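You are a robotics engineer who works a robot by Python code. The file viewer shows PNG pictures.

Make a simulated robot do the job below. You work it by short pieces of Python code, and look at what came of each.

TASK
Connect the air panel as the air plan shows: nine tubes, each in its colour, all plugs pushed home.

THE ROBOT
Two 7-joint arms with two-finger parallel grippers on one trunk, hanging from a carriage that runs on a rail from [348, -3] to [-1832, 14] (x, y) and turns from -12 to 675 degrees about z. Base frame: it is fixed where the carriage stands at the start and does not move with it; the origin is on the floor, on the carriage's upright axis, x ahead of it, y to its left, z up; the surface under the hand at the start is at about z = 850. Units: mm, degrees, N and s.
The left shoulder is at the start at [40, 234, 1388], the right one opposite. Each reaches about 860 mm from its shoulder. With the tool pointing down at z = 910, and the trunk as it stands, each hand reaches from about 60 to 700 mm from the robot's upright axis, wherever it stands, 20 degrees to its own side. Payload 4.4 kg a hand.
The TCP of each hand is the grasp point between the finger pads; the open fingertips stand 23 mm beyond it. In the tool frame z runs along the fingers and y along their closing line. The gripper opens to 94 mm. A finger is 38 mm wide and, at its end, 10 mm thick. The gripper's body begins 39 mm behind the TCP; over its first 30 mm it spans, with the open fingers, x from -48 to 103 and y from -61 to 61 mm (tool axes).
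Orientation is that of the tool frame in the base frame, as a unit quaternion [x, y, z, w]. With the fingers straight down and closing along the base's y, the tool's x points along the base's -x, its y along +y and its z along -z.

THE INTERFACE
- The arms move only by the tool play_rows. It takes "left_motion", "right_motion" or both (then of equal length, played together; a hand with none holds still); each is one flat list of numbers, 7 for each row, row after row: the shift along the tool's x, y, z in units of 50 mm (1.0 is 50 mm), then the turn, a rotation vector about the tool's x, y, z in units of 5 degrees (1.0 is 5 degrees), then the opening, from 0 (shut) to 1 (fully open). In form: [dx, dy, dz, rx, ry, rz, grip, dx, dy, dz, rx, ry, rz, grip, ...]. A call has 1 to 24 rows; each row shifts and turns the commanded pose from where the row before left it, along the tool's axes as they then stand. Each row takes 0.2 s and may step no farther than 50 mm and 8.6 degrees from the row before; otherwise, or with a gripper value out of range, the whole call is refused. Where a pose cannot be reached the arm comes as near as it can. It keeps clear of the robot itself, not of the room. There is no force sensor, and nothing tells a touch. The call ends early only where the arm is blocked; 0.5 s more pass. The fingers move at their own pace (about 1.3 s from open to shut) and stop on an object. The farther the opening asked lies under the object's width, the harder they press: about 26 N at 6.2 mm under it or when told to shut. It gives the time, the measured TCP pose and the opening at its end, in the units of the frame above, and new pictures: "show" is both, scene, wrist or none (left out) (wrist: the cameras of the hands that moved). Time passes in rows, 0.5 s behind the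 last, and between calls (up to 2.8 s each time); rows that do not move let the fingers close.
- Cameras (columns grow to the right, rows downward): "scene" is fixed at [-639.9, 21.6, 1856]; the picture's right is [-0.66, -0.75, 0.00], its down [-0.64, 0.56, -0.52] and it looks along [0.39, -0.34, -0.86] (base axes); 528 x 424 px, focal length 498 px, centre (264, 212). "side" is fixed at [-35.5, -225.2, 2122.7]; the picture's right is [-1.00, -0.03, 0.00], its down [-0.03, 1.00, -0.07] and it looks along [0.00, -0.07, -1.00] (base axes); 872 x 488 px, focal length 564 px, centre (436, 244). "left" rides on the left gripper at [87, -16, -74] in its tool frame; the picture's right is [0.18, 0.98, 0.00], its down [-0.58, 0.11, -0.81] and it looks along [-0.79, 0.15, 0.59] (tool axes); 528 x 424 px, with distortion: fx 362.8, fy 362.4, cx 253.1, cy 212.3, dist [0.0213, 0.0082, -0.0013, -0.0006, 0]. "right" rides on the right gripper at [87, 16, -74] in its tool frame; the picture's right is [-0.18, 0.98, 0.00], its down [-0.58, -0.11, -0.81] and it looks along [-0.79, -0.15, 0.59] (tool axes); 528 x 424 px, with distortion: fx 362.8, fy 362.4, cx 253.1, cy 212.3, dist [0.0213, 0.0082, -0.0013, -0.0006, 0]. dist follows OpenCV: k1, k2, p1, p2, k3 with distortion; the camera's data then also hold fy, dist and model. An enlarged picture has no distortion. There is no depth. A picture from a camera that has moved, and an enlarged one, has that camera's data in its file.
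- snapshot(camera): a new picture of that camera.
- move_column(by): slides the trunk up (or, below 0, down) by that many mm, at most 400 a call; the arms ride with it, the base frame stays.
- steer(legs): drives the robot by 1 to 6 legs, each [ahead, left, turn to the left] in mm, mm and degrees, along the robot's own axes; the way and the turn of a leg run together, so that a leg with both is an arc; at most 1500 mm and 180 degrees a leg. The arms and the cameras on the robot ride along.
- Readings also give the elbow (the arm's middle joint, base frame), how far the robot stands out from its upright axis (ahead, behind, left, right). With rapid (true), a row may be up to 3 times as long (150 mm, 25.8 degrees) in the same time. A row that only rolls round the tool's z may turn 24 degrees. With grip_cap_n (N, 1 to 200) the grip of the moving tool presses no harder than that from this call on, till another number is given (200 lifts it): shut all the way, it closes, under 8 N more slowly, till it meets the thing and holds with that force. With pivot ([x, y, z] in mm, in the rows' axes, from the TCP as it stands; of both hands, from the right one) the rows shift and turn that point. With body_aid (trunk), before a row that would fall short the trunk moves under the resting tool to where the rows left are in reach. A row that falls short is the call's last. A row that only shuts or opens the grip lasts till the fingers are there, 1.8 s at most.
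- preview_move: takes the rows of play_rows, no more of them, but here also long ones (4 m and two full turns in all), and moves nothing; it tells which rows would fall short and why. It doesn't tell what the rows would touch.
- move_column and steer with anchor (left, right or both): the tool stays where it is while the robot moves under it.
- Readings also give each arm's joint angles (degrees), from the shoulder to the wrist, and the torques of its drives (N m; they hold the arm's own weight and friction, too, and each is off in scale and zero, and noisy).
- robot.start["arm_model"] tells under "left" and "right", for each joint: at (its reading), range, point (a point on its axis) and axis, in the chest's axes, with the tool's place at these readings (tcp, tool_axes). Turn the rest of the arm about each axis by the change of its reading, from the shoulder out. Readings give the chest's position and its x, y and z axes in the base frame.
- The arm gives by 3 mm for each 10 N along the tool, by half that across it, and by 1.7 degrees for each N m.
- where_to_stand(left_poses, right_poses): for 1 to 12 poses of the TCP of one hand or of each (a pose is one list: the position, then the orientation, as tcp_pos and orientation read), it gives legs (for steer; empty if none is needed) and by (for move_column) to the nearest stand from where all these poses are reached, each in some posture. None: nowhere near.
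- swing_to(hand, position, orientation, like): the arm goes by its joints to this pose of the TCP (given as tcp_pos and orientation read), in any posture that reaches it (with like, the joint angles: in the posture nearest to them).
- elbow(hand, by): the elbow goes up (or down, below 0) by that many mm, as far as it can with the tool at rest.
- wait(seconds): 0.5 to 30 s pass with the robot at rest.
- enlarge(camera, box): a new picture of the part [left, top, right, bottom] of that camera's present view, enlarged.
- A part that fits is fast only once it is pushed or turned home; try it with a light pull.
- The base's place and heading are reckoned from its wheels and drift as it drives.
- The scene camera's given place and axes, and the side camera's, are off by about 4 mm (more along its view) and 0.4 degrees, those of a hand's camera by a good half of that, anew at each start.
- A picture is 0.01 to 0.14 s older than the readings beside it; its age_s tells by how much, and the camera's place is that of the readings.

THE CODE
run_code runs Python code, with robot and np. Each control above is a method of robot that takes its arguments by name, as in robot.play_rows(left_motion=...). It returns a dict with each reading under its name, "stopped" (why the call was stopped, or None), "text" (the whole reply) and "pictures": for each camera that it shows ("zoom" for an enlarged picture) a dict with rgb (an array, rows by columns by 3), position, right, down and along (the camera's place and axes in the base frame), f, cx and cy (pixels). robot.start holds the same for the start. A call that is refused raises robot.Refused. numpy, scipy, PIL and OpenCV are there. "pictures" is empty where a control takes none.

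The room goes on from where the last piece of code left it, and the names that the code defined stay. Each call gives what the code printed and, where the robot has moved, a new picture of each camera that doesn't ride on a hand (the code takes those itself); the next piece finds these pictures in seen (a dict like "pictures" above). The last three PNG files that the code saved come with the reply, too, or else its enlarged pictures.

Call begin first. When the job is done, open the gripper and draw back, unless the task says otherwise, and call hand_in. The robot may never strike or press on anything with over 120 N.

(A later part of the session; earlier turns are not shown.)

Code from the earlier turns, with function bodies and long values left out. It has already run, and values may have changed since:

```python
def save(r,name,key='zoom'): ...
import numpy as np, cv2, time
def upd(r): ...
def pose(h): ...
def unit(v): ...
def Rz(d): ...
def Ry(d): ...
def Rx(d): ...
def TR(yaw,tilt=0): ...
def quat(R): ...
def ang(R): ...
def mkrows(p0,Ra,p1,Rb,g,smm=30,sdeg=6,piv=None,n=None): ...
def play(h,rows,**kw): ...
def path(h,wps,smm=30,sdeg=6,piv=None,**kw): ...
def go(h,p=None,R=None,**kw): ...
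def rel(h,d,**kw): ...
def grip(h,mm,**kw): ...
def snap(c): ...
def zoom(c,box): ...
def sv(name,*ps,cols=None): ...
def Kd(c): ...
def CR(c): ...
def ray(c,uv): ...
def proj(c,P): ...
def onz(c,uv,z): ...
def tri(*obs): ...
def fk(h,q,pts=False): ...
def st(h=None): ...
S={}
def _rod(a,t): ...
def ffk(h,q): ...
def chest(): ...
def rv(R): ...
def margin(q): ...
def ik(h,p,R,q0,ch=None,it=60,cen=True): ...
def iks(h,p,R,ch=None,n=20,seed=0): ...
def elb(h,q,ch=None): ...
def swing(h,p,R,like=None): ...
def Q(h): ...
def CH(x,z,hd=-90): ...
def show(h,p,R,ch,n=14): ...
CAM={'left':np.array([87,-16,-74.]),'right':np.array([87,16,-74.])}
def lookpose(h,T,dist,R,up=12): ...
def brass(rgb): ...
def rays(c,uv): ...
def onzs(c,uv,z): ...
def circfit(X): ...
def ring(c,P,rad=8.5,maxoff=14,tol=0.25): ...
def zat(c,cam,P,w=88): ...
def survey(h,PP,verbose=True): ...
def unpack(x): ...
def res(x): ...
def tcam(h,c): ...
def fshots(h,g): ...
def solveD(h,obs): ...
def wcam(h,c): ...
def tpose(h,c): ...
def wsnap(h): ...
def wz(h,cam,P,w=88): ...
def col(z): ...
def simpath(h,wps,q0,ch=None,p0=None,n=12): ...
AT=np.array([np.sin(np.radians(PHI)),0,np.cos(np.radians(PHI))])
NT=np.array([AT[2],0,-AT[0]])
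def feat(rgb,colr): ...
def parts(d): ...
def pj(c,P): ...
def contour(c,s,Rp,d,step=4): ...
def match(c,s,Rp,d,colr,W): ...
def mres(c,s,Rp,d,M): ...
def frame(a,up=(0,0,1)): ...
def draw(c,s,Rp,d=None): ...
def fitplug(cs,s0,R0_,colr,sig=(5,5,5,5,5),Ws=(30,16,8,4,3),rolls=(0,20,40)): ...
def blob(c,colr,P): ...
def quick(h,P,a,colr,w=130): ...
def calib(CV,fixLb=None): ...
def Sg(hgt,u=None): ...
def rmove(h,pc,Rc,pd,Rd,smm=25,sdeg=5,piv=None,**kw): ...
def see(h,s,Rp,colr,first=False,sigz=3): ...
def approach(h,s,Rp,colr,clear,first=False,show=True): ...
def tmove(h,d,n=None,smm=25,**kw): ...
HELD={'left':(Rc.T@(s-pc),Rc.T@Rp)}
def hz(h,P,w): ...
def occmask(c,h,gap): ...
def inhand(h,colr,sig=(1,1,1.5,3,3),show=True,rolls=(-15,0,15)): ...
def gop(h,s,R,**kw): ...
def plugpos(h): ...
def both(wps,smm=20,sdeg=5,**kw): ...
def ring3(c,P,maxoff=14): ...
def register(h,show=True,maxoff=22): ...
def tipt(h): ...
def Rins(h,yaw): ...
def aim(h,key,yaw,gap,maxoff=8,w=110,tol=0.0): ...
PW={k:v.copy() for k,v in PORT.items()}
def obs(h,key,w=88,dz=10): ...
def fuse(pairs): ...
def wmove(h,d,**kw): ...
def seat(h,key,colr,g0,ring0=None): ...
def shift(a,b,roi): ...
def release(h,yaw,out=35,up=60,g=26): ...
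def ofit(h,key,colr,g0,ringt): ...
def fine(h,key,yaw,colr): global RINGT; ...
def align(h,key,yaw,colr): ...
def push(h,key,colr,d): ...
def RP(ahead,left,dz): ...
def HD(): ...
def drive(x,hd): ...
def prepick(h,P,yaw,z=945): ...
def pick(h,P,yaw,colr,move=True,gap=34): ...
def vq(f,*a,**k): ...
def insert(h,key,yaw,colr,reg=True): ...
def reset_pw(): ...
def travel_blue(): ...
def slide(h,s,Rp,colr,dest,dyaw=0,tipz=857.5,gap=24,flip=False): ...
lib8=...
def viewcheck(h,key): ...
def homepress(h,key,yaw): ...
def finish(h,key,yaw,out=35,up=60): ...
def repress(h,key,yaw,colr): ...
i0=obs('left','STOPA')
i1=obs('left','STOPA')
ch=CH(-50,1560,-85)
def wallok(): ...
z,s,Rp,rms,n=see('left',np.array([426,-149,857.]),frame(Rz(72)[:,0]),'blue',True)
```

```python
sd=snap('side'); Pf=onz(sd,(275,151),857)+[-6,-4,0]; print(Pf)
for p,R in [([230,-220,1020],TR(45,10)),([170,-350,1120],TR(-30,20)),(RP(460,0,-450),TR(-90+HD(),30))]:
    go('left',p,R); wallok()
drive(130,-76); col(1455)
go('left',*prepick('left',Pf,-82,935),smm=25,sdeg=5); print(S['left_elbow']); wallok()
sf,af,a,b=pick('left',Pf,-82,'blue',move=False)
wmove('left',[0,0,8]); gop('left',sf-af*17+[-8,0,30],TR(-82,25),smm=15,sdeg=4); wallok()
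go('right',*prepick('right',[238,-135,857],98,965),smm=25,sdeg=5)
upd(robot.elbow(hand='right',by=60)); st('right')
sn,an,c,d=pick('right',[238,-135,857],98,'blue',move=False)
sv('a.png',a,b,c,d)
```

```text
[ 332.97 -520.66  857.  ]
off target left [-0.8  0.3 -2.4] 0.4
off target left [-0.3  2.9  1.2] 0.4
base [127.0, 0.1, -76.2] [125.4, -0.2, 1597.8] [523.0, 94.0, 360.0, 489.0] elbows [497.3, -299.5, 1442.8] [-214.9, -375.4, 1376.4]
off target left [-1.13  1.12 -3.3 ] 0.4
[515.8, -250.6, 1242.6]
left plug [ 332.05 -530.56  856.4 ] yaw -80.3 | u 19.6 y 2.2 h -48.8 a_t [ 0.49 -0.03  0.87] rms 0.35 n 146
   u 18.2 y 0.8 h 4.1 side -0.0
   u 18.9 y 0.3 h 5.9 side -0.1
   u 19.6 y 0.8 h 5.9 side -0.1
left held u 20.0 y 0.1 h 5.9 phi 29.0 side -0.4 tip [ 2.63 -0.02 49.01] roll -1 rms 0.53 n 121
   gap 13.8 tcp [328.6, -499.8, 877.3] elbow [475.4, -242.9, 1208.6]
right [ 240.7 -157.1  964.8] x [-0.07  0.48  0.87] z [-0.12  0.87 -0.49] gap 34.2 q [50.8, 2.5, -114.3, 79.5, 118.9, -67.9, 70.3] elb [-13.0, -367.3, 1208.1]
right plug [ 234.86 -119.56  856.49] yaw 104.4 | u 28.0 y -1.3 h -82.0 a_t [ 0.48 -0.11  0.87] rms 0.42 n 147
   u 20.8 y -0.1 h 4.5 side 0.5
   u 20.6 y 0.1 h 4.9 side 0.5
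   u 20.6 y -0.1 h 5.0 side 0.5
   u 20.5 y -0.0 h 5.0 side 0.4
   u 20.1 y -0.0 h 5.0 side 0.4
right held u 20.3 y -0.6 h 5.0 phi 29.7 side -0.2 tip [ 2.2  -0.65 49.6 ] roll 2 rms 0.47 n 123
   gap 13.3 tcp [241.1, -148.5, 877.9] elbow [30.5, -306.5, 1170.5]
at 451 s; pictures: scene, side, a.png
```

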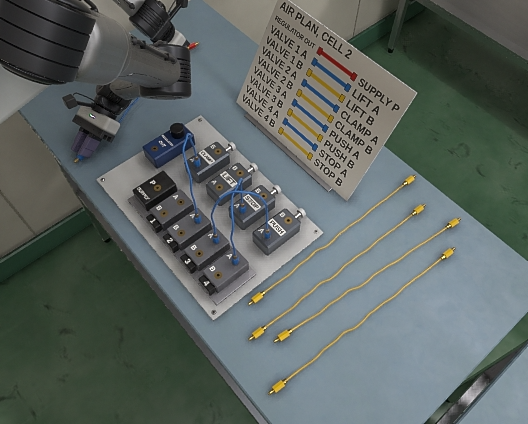

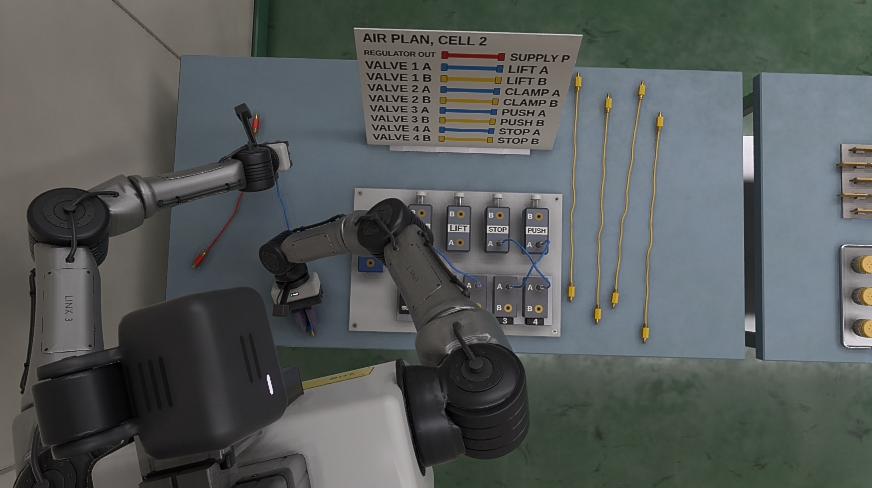

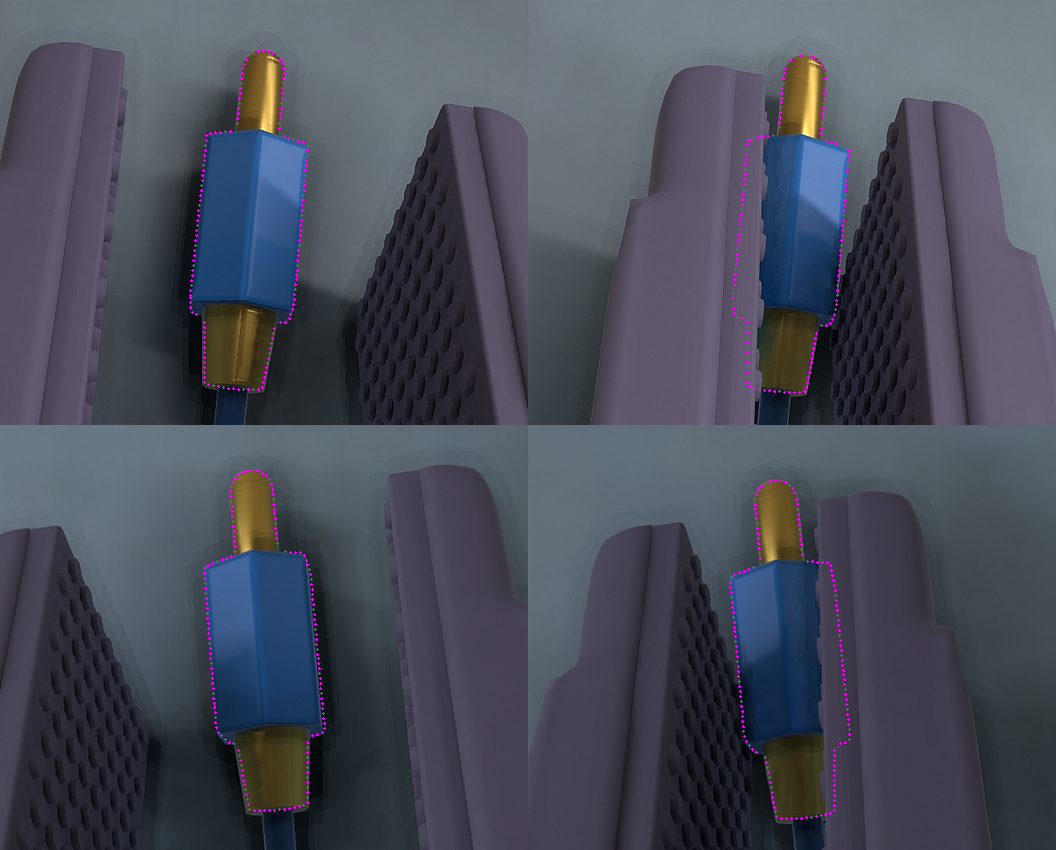

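```python
wmove('right',[0,0,12])
both([{'left':([310,-500,900],TR(-82,25)),'right':([238,-135,888],TR(103,45))},{'left':([260,-460,950],TR(-80,0)),'right':([215,-180,950],TR(103,5))},
      {'left':([220,-400,975],TR(-78,-29)),'right':([170,-210,975],TR(110,-29))}]); wallok()
def refresh(colr):
    o=[]
    for h in('left','right'):
        zz=inhand(h,colr);o.append(draw(*zz));HELD[h]=(CAM[h]+(zz[1]-CAM[h])*(1-1.0/140),frame(unit(HELD[h][1][:,2]+zz[2][:,2]),NT))
    return o
refresh('blue'); col(1565)
drive(-30,-92); reset_pw()
both([{'left':(PW['LIFTA']+[-10,-30,185],TR(-90,-29.5)),'right':(PW['1A']+[0,25,185],TR(92,-29.8))}]); st()
col(1460); register('left'); register('right')
both([{'left':(PW['LIFTA']+[-16,-15,60],TR(-90,-29.5)),'right':(PW['1A']+[0,12,58],TR(92,-29.8))}])
sv('b.png',viewcheck('left','1A'),viewcheck('right','LIFTA'))
```

```text
left held u 19.6 y 0.0 h 6.6 phi 30.3 side -0.3 tip [ 3.3  -0.07 48.16] roll -1 rms 0.82 n 118
right held u 20.1 y -0.5 h 5.3 phi 30.8 side 0.1 tip [ 2.59 -0.51 49.22] roll 1 rms 0.66 n 123
base [-33.3, -2.5, -90.9] [-32.0, 0.9, 1566.2] [577.0, 94.0, 328.0, 306.0] elbows [209.6, -391.7, 1418.8] [-262.1, -346.8, 1357.6]
left [ -98.7 -370.8 1112.4] x [-0.   -0.87 -0.49] z [ 0.    0.49 -0.87] gap 13.8 q [66.5, 2.8, -111.0, 75.3, 101.6, -71.3, -109.7] elb [182.6, -382.2, 1404.9]
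right [ -63.8 -182.3 1114.1] x [-0.03  0.87 -0.5 ] z [ 0.01 -0.5  -0.87] gap 13.2 q [55.4, 5.3, -134.5, 125.9, 13.9, -102.7, 136.9] elb [-285.0, -329.3, 1334.9]
base [-33.3, -2.5, -90.9] chest [-31.9, 0.9, 1566.4] out [514.0, 94.0, 303.0, 328.0] t 462.6
register left ['P', '1A', '1B', '3B', '4B'] [-1.2  -0.14 -1.08  0.2 ] z 897.9 rms 0.11
register right ['CLAMPB', 'LIFTA', 'STOPB'] [ 0.17  1.75  0.46 -0.02] z 898.4 rms 0.13
at 465 s; pictures: scene, side, b.png
```

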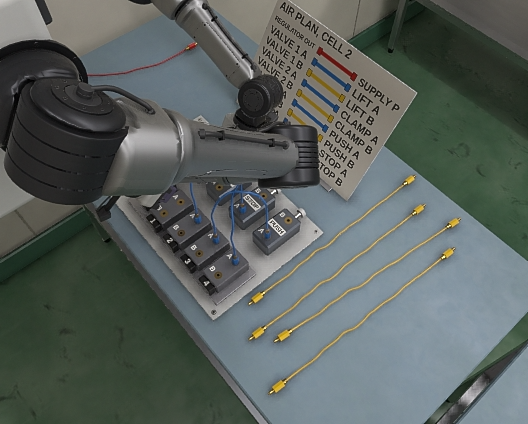

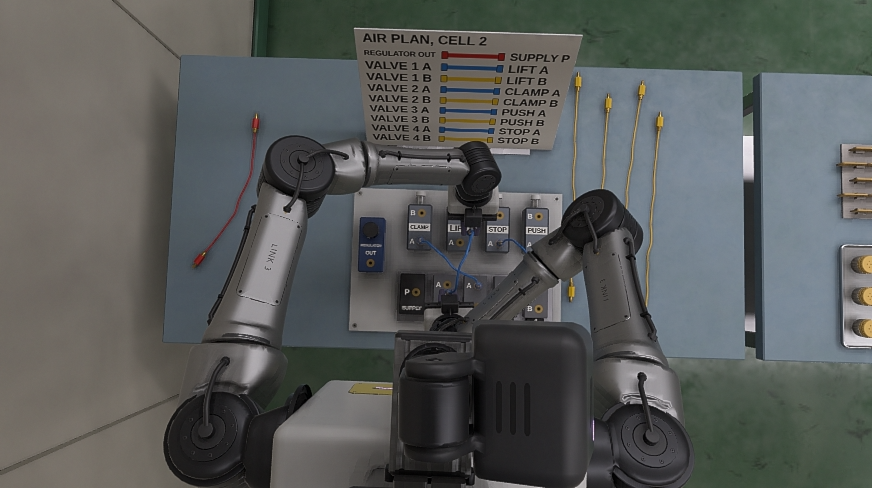

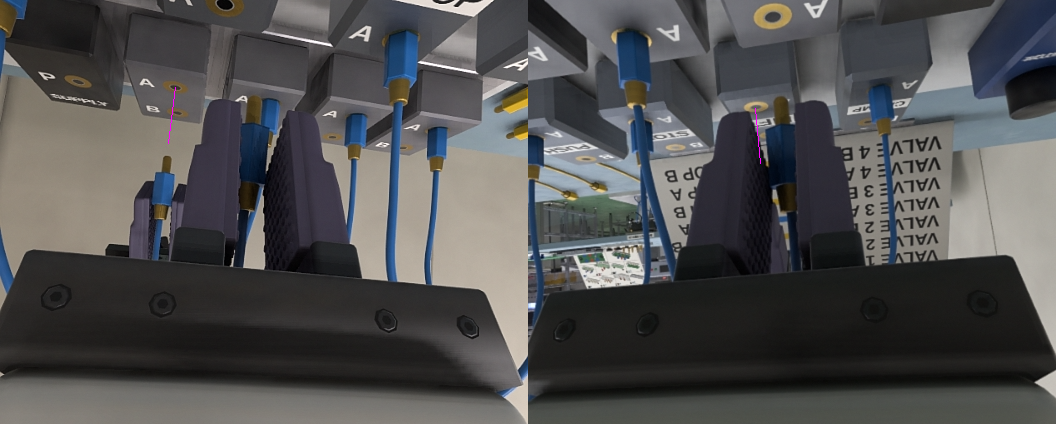

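```python
lib8=lib8.replace("    wmove(h,[0,0,-8],n=4); g3,i3=ofit(h,key,colr,0,RINGT); wmove(h,[0,0,4.5],n=2)\n","    wmove(h,[0,0,-3],n=2)\n").replace("return (g3<0.1 and g2<0.8)","return (g<1.3 and g2<1.5 and d1>11 and abs(d1-d2)<1.5)"); exec(lib8)
ok=insert('right','1A',92,'blue')
if ok:
    b=finish('right','1A',92); grip('right',90); sv('b.png',b,viewcheck('right','LIFTA'))
```

```text
off target right [-2.46  0.57  0.68] 0.2
register right ['1A', 'CLAMPB'] [ 0.71 -1.21 -0.79 -0.15] z 897.6 rms 0.20
right 1A ring-tip: toward cam -1.6 side -2.6 down 23.2 | ring z 897.8 r 8.47 arc 1.00 tilt 0.2
  right 1A ring-tip: toward cam 1.5 side -1.0 down 9.6 | ring z 898.2 r 8.51 arc 1.00 tilt 0.1
  right 1A ring-tip: toward cam 0.8 side -0.7 down 1.1 | ring z 898.2 r 8.53 arc 0.90 tilt 0.3
  fused ring-tip: toward cam -0.2 side -0.5 down 1.6 obs axis [ 0.   -0.02 -1.  ] rms 0.73 n 147
  shoulder gap 9.6 axis [-0.    0.01 -1.  ] rms 1.25 n 154 tcp [-63.9, -206.7, 937.0] tq [6.77, -2.46, 2.31, 5.92]
  shoulder gap 0.0 axis [-0. -0. -1.] rms 1.27 n 161 tcp [-65.0, -207.8, 927.3] tq [3.99, -1.57, 1.2, 1.83]
  shoulder gap -0.4 axis [-0.01 -0.   -1.  ] rms 1.18 n 161 tcp [-64.9, -208.3, 927.6] tq [8.08, -4.69, 4.17, 9.73]
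  depth by tcp: pushed 14.3 pulled 14.0
OK
  homepress: gap 13.7 tcp 930.4->931.1 plug went down 0.5 mm 0.98 0.97
at 483 s; pictures: scene, side, a.png, b.png
```

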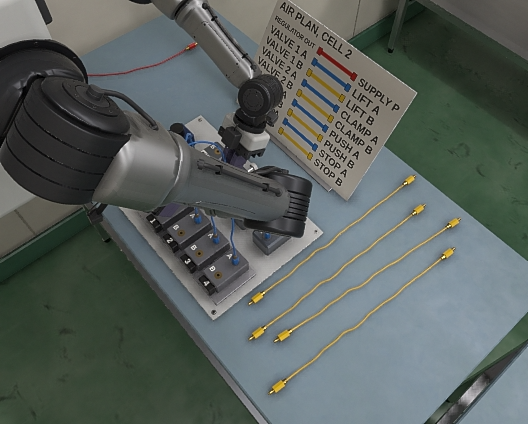

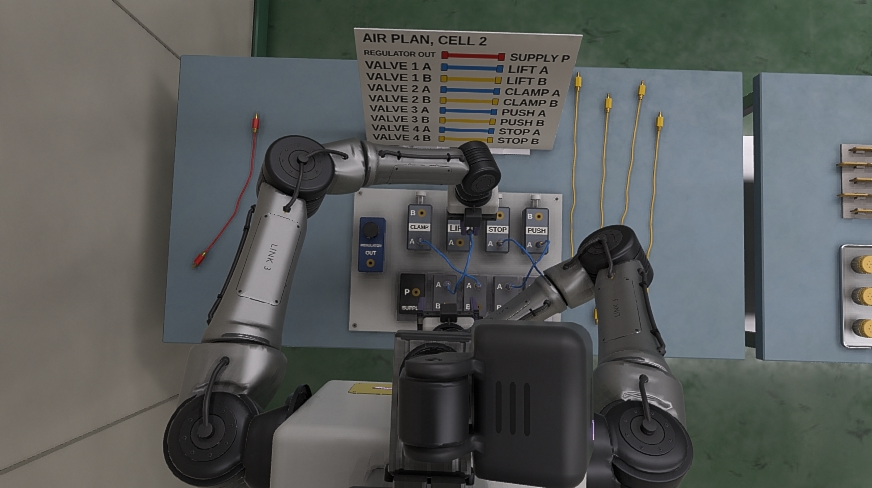

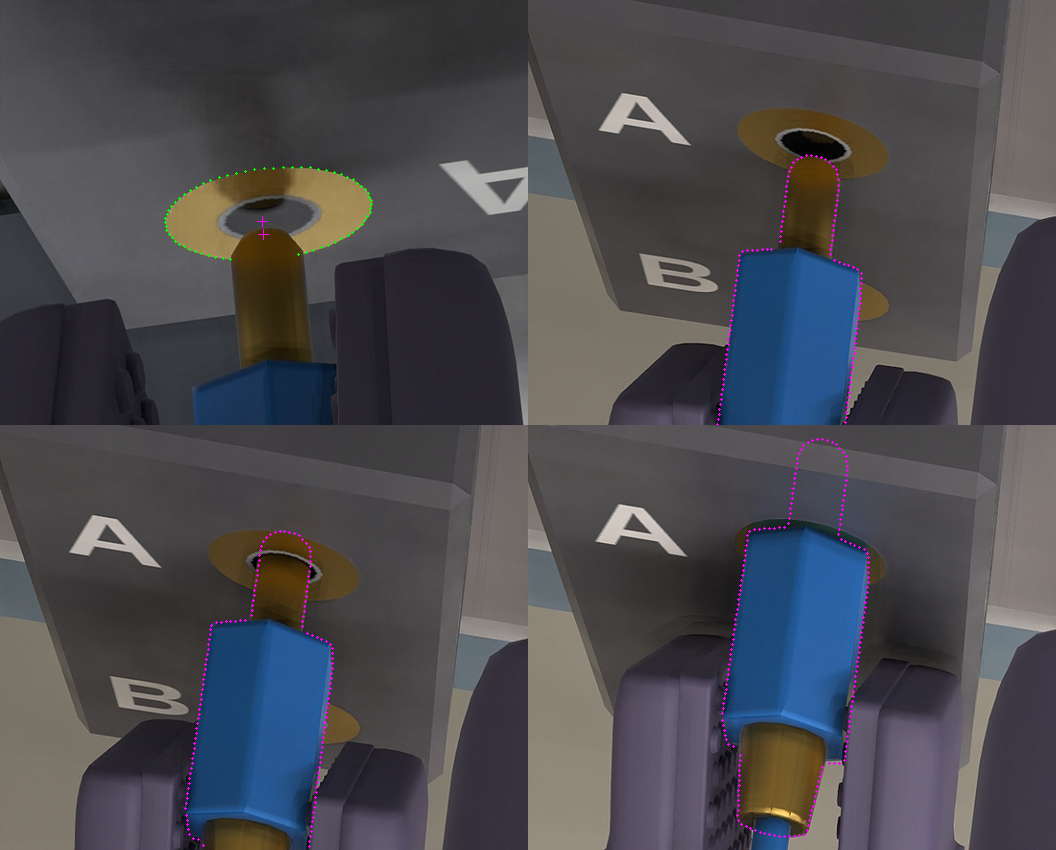

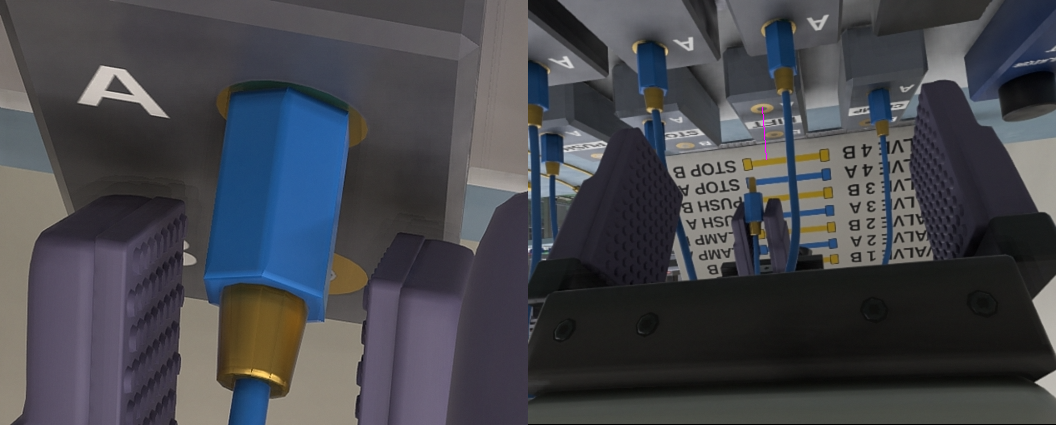

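```python
ok=insert('left','LIFTA',-90,'blue')
if ok:
    b=finish('left','LIFTA',-90)
    i0=obs('left','CLAMPA'); repress('left','CLAMPA',-70,'blue'); i1=obs('left','CLAMPA')
    sv('b.png',b,obs('left','LIFTA'),i0,i1)
```

```text
register left ['P', '3B', '4B', 'LIFTA'] [-1.65  0.2  -0.45  0.23] z 897.1 rms 0.33
left LIFTA ring-tip: toward cam -2.9 side -1.5 down 22.7 | ring z 897.4 r 8.46 arc 1.00 tilt 0.5
  left LIFTA ring-tip: toward cam 0.8 side 1.4 down 9.1 | ring z 899.9 r 8.76 arc 1.00 tilt 0.2
  left LIFTA ring-tip: toward cam -0.2 side 0.2 down 2.2 | ring z 898.1 r 8.56 arc 0.89 tilt 0.4
  fused ring-tip: toward cam -0.2 side 0.2 down 2.2 obs axis [ 0. -0. -1.] rms 0.72 n 136
  shoulder gap 7.7 axis [-0.    0.01 -1.  ] rms 0.93 n 131 tcp [-89.5, -340.4, 936.0] tq [15.86, -4.28, 6.31, 3.19]
  shoulder gap -0.5 axis [ 0.01  0.01 -1.  ] rms 1.20 n 149 tcp [-89.3, -340.3, 926.8] tq [13.4, -3.09, 4.27, 0.54]
  shoulder gap -1.2 axis [-0.  0. -1.] rms 1.11 n 149 tcp [-88.7, -337.7, 928.1] tq [17.36, -4.8, 8.23, 5.08]
  depth by tcp: pushed 14.1 pulled 12.8
OK
  homepress: gap 14.0 tcp 929.8->927.9 plug went down 6.1 mm 0.69 0.97
off target left [-2.8 -0.4 -1.3] 0.2
off target left [1.38 1.1  3.91] 0.3
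  CLAMPA u 28.6 y 1.8 h -5.4 rms 0.7 n 141 [-1.01  0.27  1.19]
  CLAMPA u 19.9 y -0.1 h 9.5 rms 0.9 n 124 [ 0.41  0.53 -0.02]
  gap 13.6 tcp 928.9 928.6
at 510 s; pictures: scene, side, a.png, b.png
```

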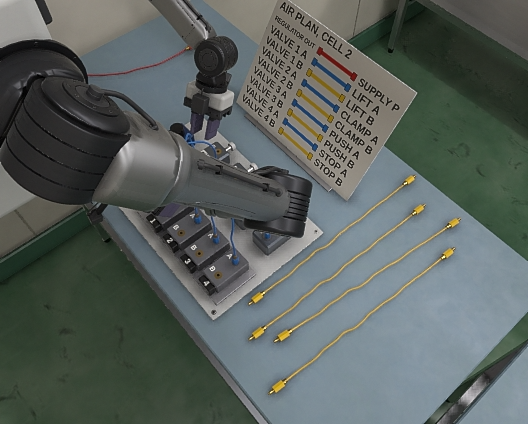

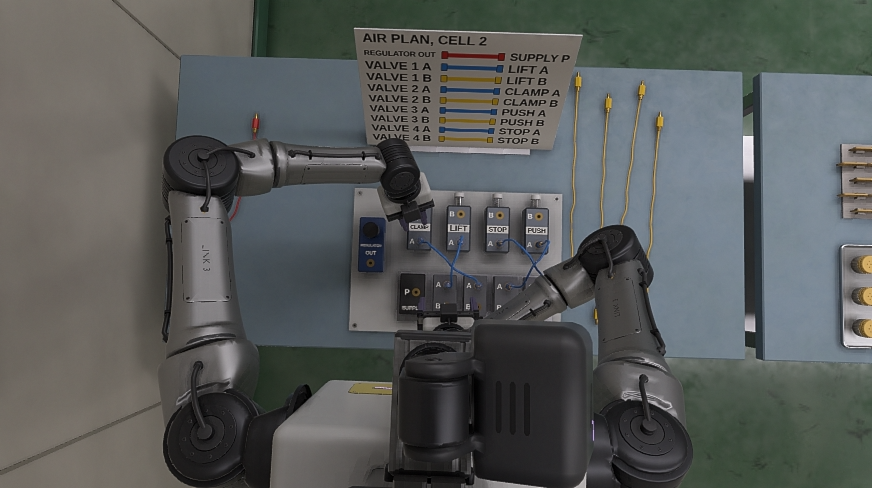

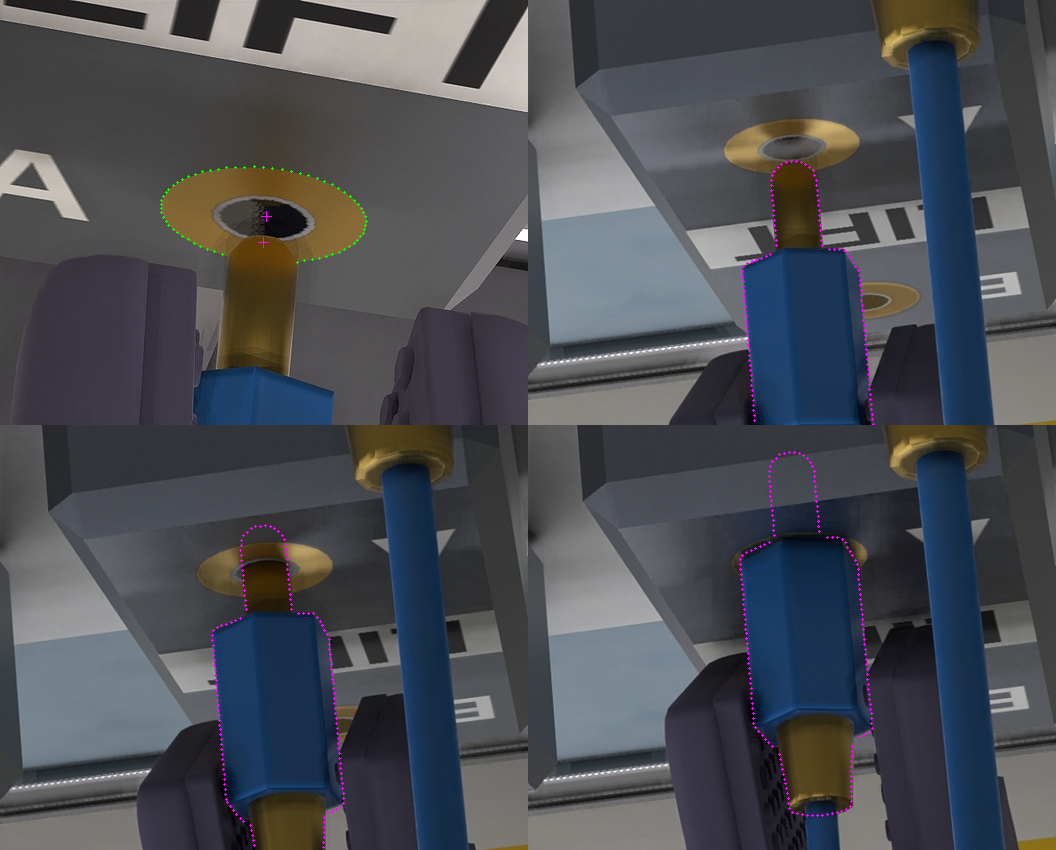

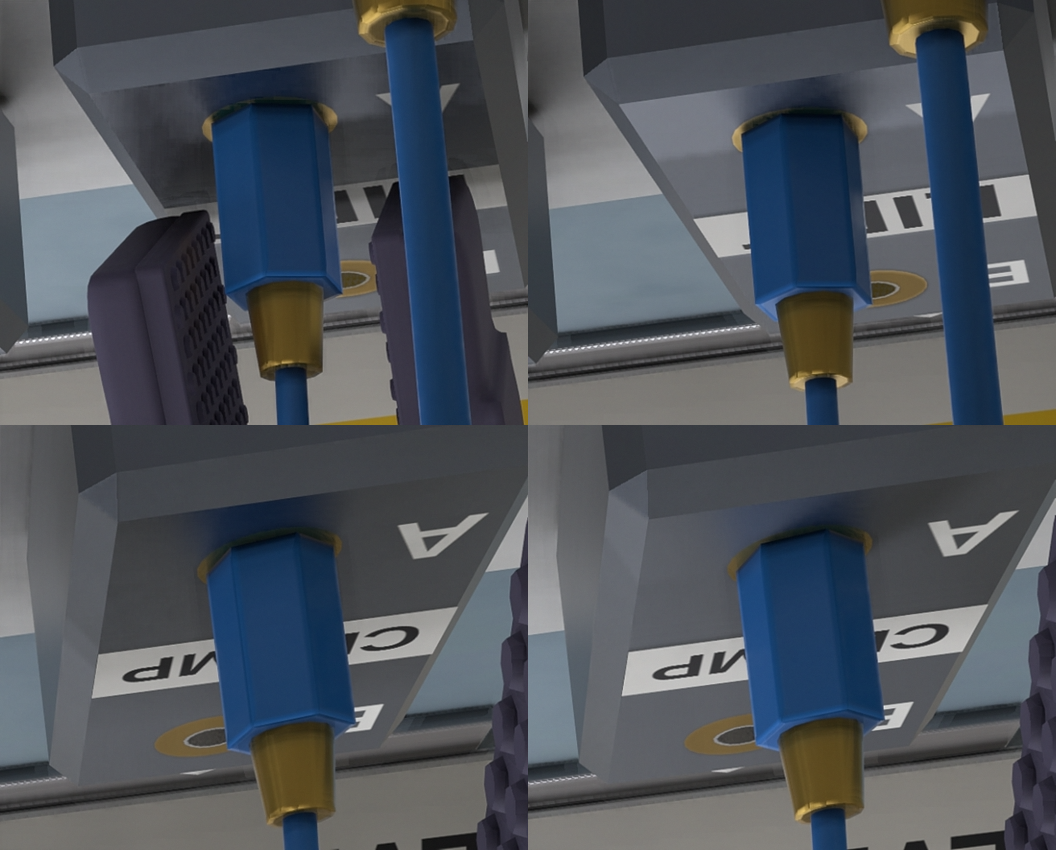

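```python
grip('right',34); grip('left',34); col(1590)
go('right',RP(200,-100,-430),TR(92+HD(),15))
for p,R in [([200,-400,1120],TR(-40,0)),([330,-330,1050],TR(10,10)),([420,-280,990],TR(45,12)),([487,-262,945],TR(52,18))]:
    go('left',p,R); print(S['left_elbow']); wallok()
z,s,Rp,rms,n=see('left',np.array([500,-261,857.]),frame(Rz(52)[:,0]),'red',True); print(s,Rp[:,2],rms,n)
sv('b.png',draw(z,s,Rp))
```

```text
off target right [ 0.5  -3.29  1.32] 0.1
[437.3, -318.1, 1490.4]
off target left [0.  3.2 2.3] 0.3
[494.1, -233.8, 1457.7]
[508.0, -198.2, 1436.4]
[490.0, -194.8, 1406.0]
[ 496.41 -261.77  856.91] [0.58 0.81 0.  ] 0.36781351840140325 143
at 523 s; pictures: scene, side, b.png
```

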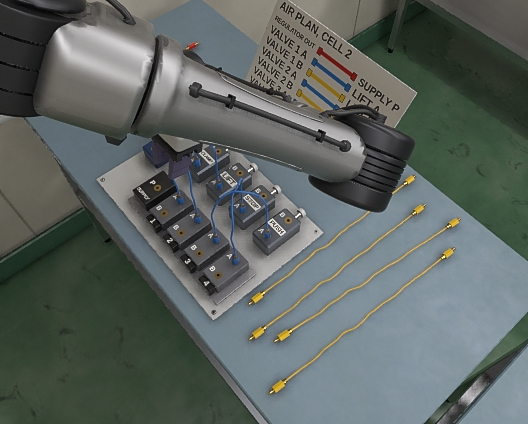

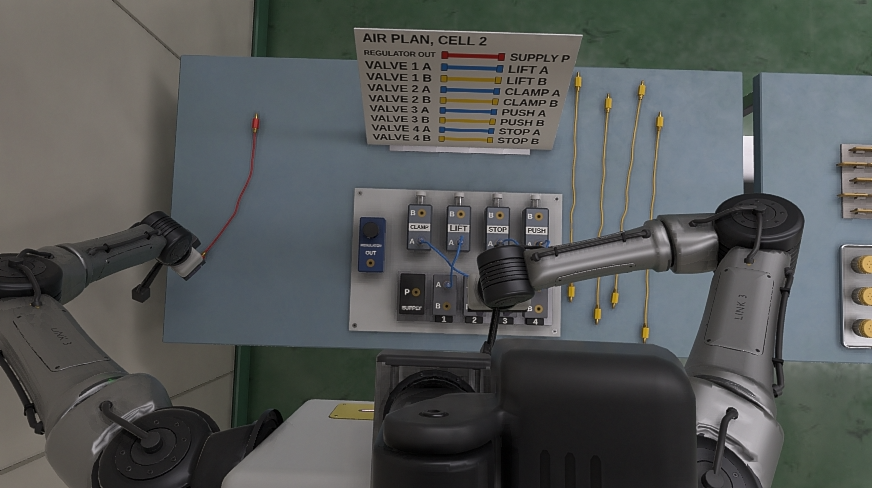

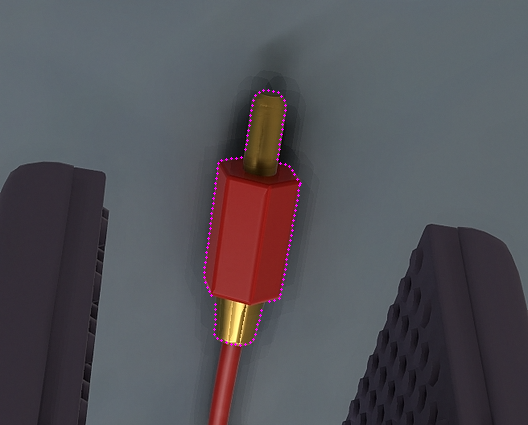

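```python
slide('left',s,Rp,'red',[232,-135],dyaw=48,tipz=854,gap=30); print(S['left_elbow'])
```

```text
[ 495.7  -262.28  856.84] 0.4591550789564401 179 [-1.17 -0.64 57.55]
[ 495.71 -264.1   856.61] 0.5627150275380949 187 [ 0.06 -1.41 38.86]
[489.2, -271.4, 877.2] 14.0
off target left [-1.6 -0.7  4.1] 0.1
13.9
[465.0, -66.4, 1326.8]
at 538 s; pictures: scene, side, a.png
```

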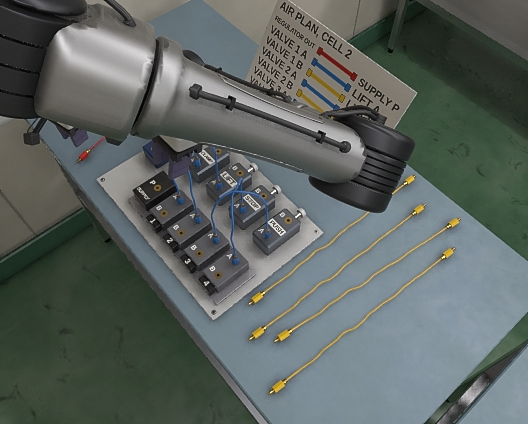

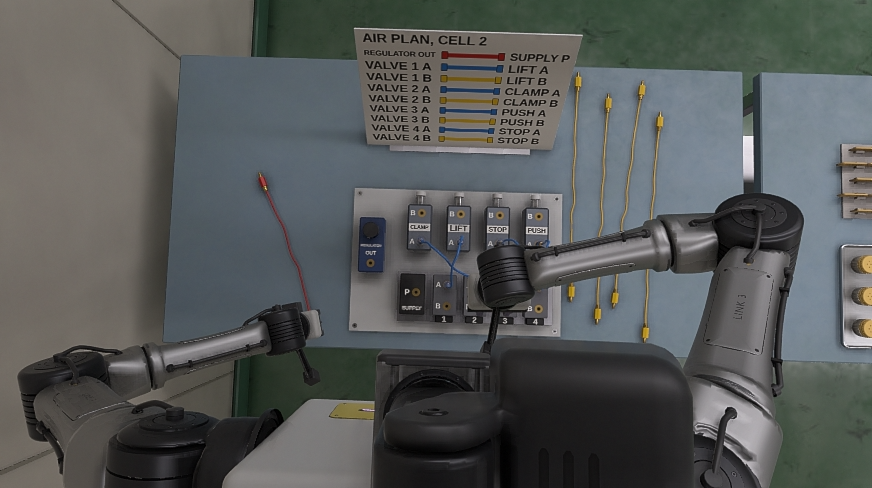

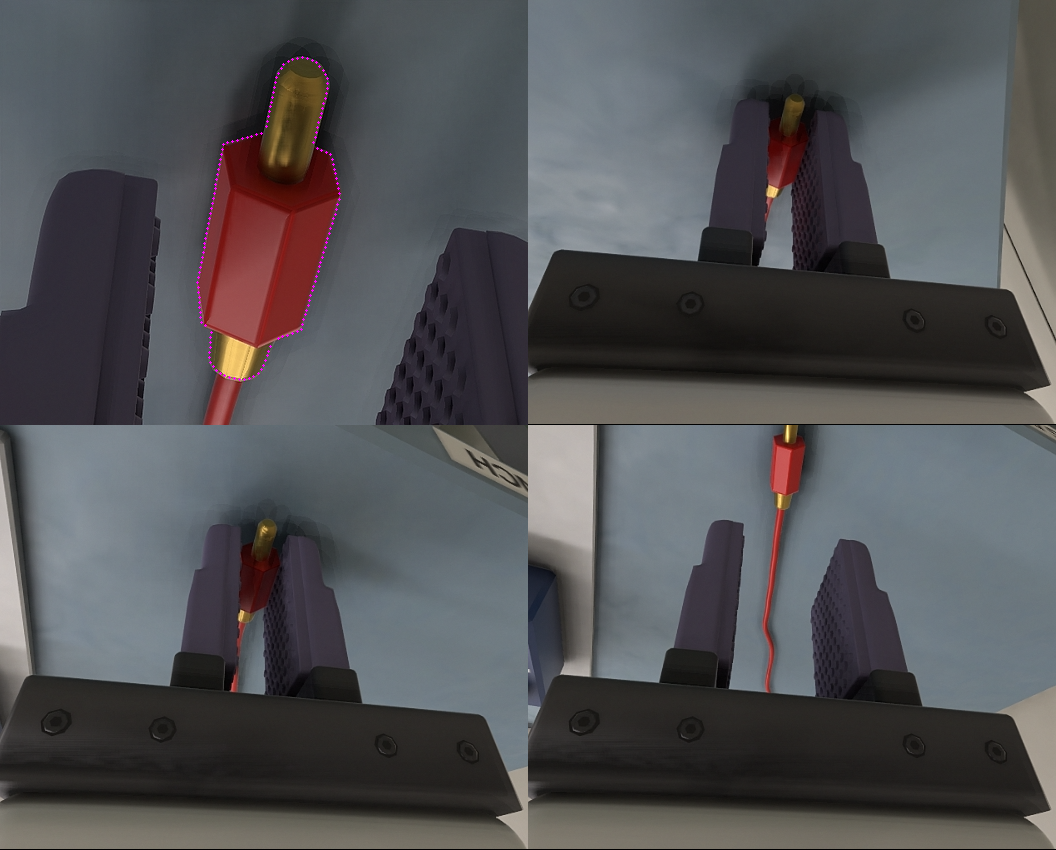

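```python
sd=snap('side'); Pf=onz(sd,(263,182),857)+[-6,-4,0]; print(Pf)
for p,R in [([230,-220,1020],TR(45,10)),([170,-350,1120],TR(-30,20)),(RP(450,0,-440),TR(-90+HD(),30))]:
    go('left',p,R); wallok()
drive(112,-76); col(1465)
go('left',*prepick('left',Pf,-68,935),smm=25,sdeg=5); print(S['left_elbow']); wallok()
sf,af,a,b=pick('left',Pf,-68,'red',move=False)
wmove('left',[0,0,8]); gop('left',[305,-450,890],TR(-78,15),smm=12,sdeg=4); wallok()
go('right',*prepick('right',[232,-135,857],103,965),smm=25,sdeg=5)
upd(robot.elbow(hand='right',by=50)); st()
sv('a.png',a,b,snap('right'))
```

```text
[ 356.81 -448.69  857.  ]
off target left [-2.1  2.5 -1. ] 0.4
off target left [ 3.9 -0.5 -1.2] 0.5
base [118.5, -3.2, -76.2] [114.6, -1.2, 1590.2] [511.0, 94.0, 360.0, 487.0] elbows [488.9, -301.5, 1438.0] [-219.8, -392.1, 1385.1]
off target left [-3.16 -1.2   1.8 ] 0.5
[520.8, -239.0, 1246.0]
left plug [ 360.12 -459.6   856.08] yaw -66.6 | u 20.7 y -2.0 h -52.4 a_t [ 0.49 -0.02  0.87] rms 0.30 n 143
   u 19.3 y 0.8 h 4.2 side 0.0
   u 19.8 y 0.7 h 5.5 side 0.0
   u 19.4 y 0.8 h 6.0 side -0.0
left held u 19.5 y -0.1 h 6.0 phi 27.3 side 1.5 tip [ 2.22  0.24 48.71] roll 5 rms 0.87 n 113
   gap 13.5 tcp [348.1, -431.6, 878.9] elbow [481.0, -226.3, 1209.9]
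left [ 303.8 -443.3  927.5] x [ 0.2  -0.94  0.26] z [ 0.06 -0.25 -0.97] gap 13.5 q [66.7, 16.2, -123.6, 82.5, 47.2, -49.1, -86.9] elb [507.5, -286.4, 1303.3]
right [ 236.2 -154.1  965.1] x [-0.11  0.47  0.88] z [-0.2   0.85 -0.48] gap 34.4 q [50.8, -1.3, -116.3, 74.9, 119.8, -71.6, 66.6] elb [0.8, -356.8, 1217.9]
base [118.5, -3.2, -76.2] chest [115.2, -0.5, 1465.3] out [567.0, 94.0, 395.0, 300.0] t 564.9
at 565 s; pictures: scene, side, a.png
```

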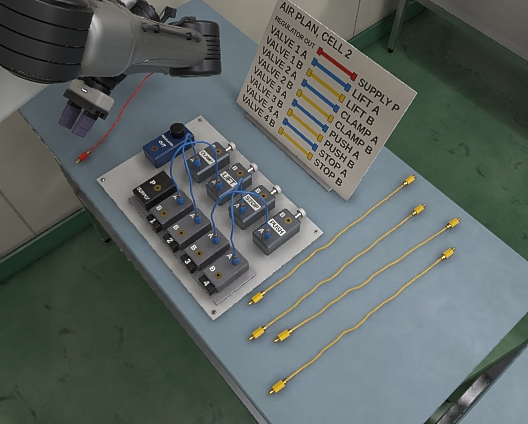

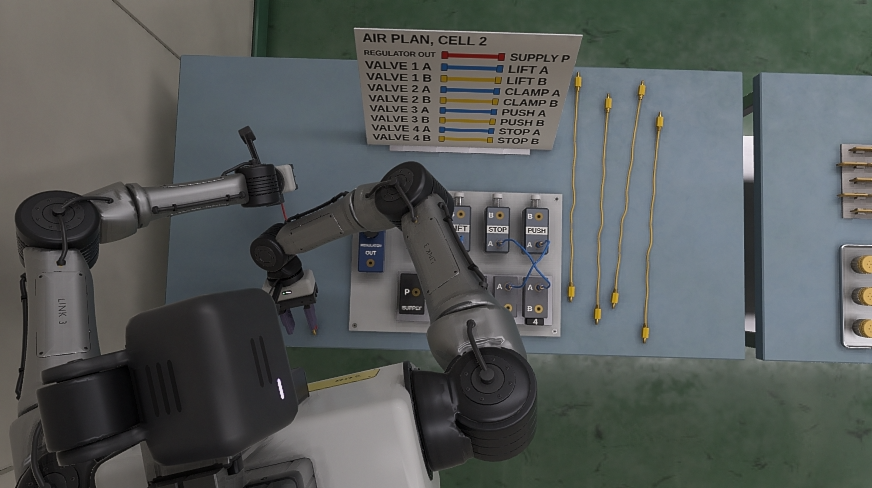

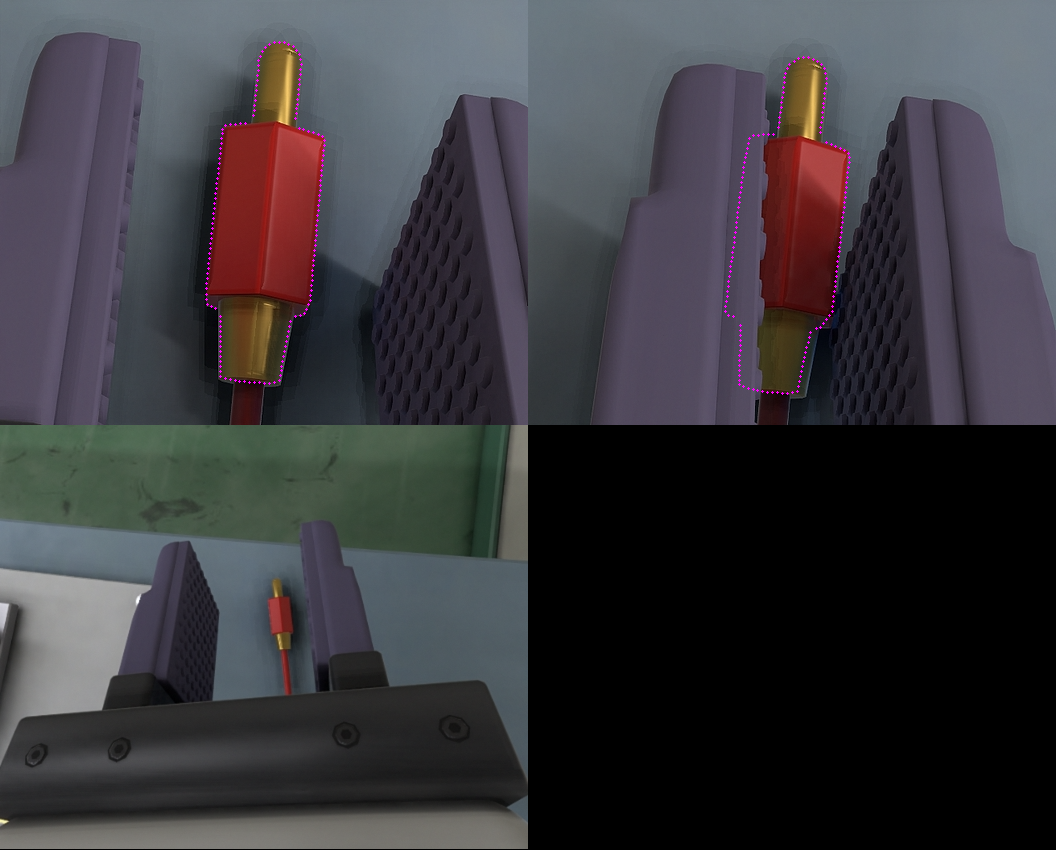

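```python
sn,an,c,d=pick('right',[232,-135,857],105,'red',move=False)
HELD['left']=(Sg(6.2,19.6),frame(AT,NT)@Rz(0))
wmove('right',[0,0,12])
both([{'left':([300,-435,905],TR(-78,15)),'right':([235,-137,888],TR(104,45))},{'left':([262,-410,950],TR(-76,0)),'right':([212,-180,950],TR(105,5))},
      {'left':([235,-375,975],TR(-70,-29)),'right':([175,-215,975],TR(110,-29))}]); wallok()
ii=refresh('red'); sv('a.png',c,d,*ii); col(1520)
drive(35,-90); reset_pw(); st()
```

```text
right plug [ 228.24 -121.56  857.03] yaw 104.0 | u 22.1 y 0.6 h -82.6 a_t [ 0.48 -0.02  0.88] rms 0.25 n 143
   u 18.7 y -0.6 h 4.8 side -0.6
   u 18.5 y -0.6 h 5.4 side -0.6
   u 18.9 y -0.1 h 6.0 side -0.6
right held u 18.8 y -0.2 h 5.9 phi 28.2 side -0.6 tip [ 1.95 -0.37 48.09] roll 0 rms 0.72 n 120
   gap 13.9 tcp [237.0, -152.2, 876.9] elbow [31.6, -301.3, 1179.1]
left held u 19.4 y 0.2 h 5.8 phi 30.2 side -0.2 tip [ 2.57  0.1  48.4 ] roll -9 rms 0.49 n 117
right held u 18.6 y -0.2 h 6.2 phi 29.6 side -0.3 tip [ 2.35 -0.25 47.63] roll 1 rms 0.58 n 121
base [36.4, -2.4, -90.2] [34.8, 0.9, 1519.3] [557.0, 94.0, 376.0, 307.0] elbows [330.5, -379.1, 1372.2] [-191.0, -342.7, 1295.4]
left [  64.7 -414.3 1061. ] x [ 0.09 -0.87 -0.48] z [-0.05  0.48 -0.88] gap 13.5 q [67.9, 14.0, -111.1, 77.7, 102.4, -69.7, -114.4] elb [330.5, -379.1, 1372.2]
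right [  39.5 -200.6 1059.9] x [-0.1   0.87 -0.49] z [ 0.05 -0.49 -0.87] gap 13.7 q [56.8, 2.2, -132.9, 121.1, 16.5, -97.5, 133.0] elb [-191.0, -342.7, 1295.4]
base [36.4, -2.4, -90.2] chest [34.8, 0.9, 1519.3] out [557.0, 94.0, 376.0, 307.0] t 578.4
at 578 s; pictures: scene, side, a.png
```

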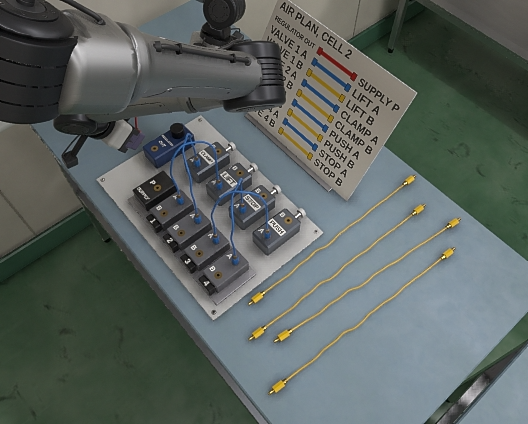

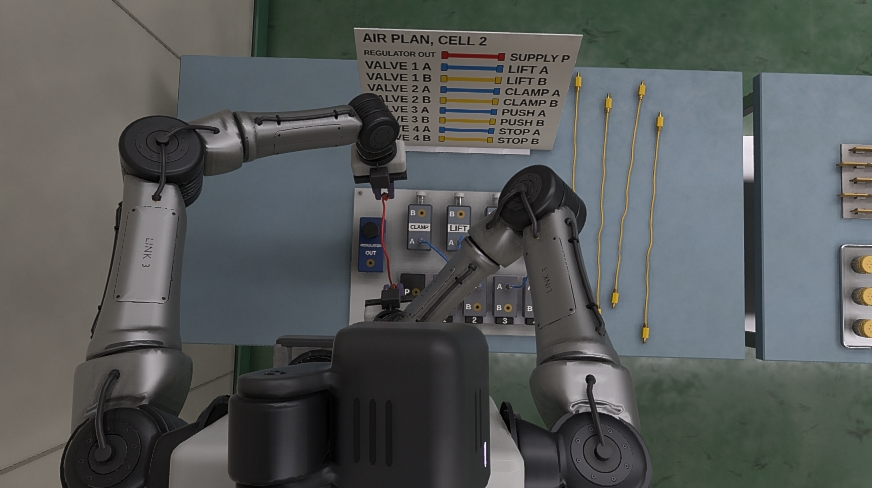

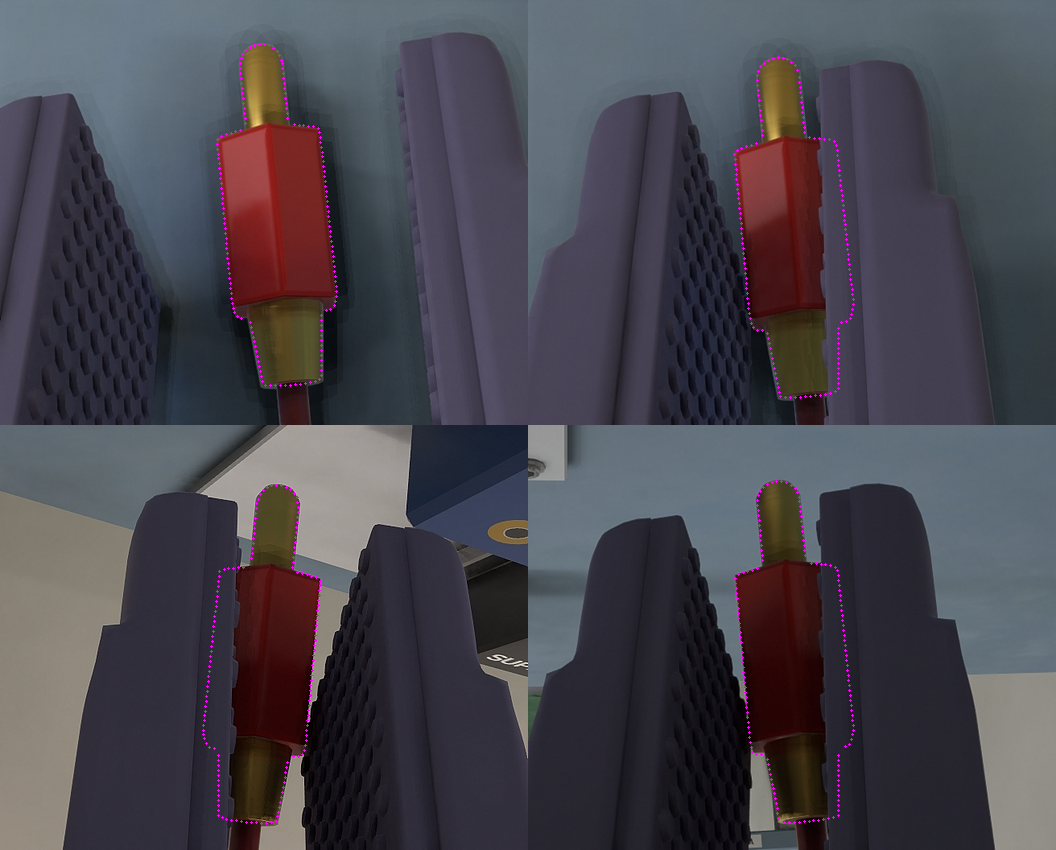

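```python
both([{'left':(PW['REG']+[8,-50,105],TR(-45,-29.5)),'right':(PW['P']+[15,20,105],TR(100,-29.5))}]); wallok()
both([{'left':(PW['REG']+[12,-5,60],TR(-8,-29.5)),'right':(PW['P']+[0,12,58],TR(102,-29.5))}]); wallok(); st()
register('left'); register('right')
sv('b.png',viewcheck('left','P'),viewcheck('right','REG'))
```

```text
left [ 135.8 -282.   988.6] x [ 0.86 -0.12 -0.49] z [-0.48  0.07 -0.87] gap 13.5 q [45.8, 40.6, -107.1, 107.3, 49.3, -34.5, -19.5] elb [488.0, -251.5, 1304.1]
right [  -3.  -178.7  986.8] x [-0.19  0.85 -0.49] z [ 0.1  -0.48 -0.87] gap 13.7 q [40.1, 17.0, -127.1, 113.9, -4.4, -89.0, 114.4] elb [-284.5, -259.3, 1228.1]
base [36.5, -2.4, -90.2] chest [34.9, 1.0, 1519.4] out [343.0, 94.0, 531.0, 393.0] t 582.6
register left ['P', '1B', 'CLAMPB', 'LIFTB'] [ 0.22  0.81 -0.65 -0.  ] z 898.3 rms 0.15
register right ['REG', 'P', 'LIFTB'] [-1.35  1.66 -0.95  0.11] z 897.4 rms 0.28
at 583 s; pictures: scene, side, b.png
```

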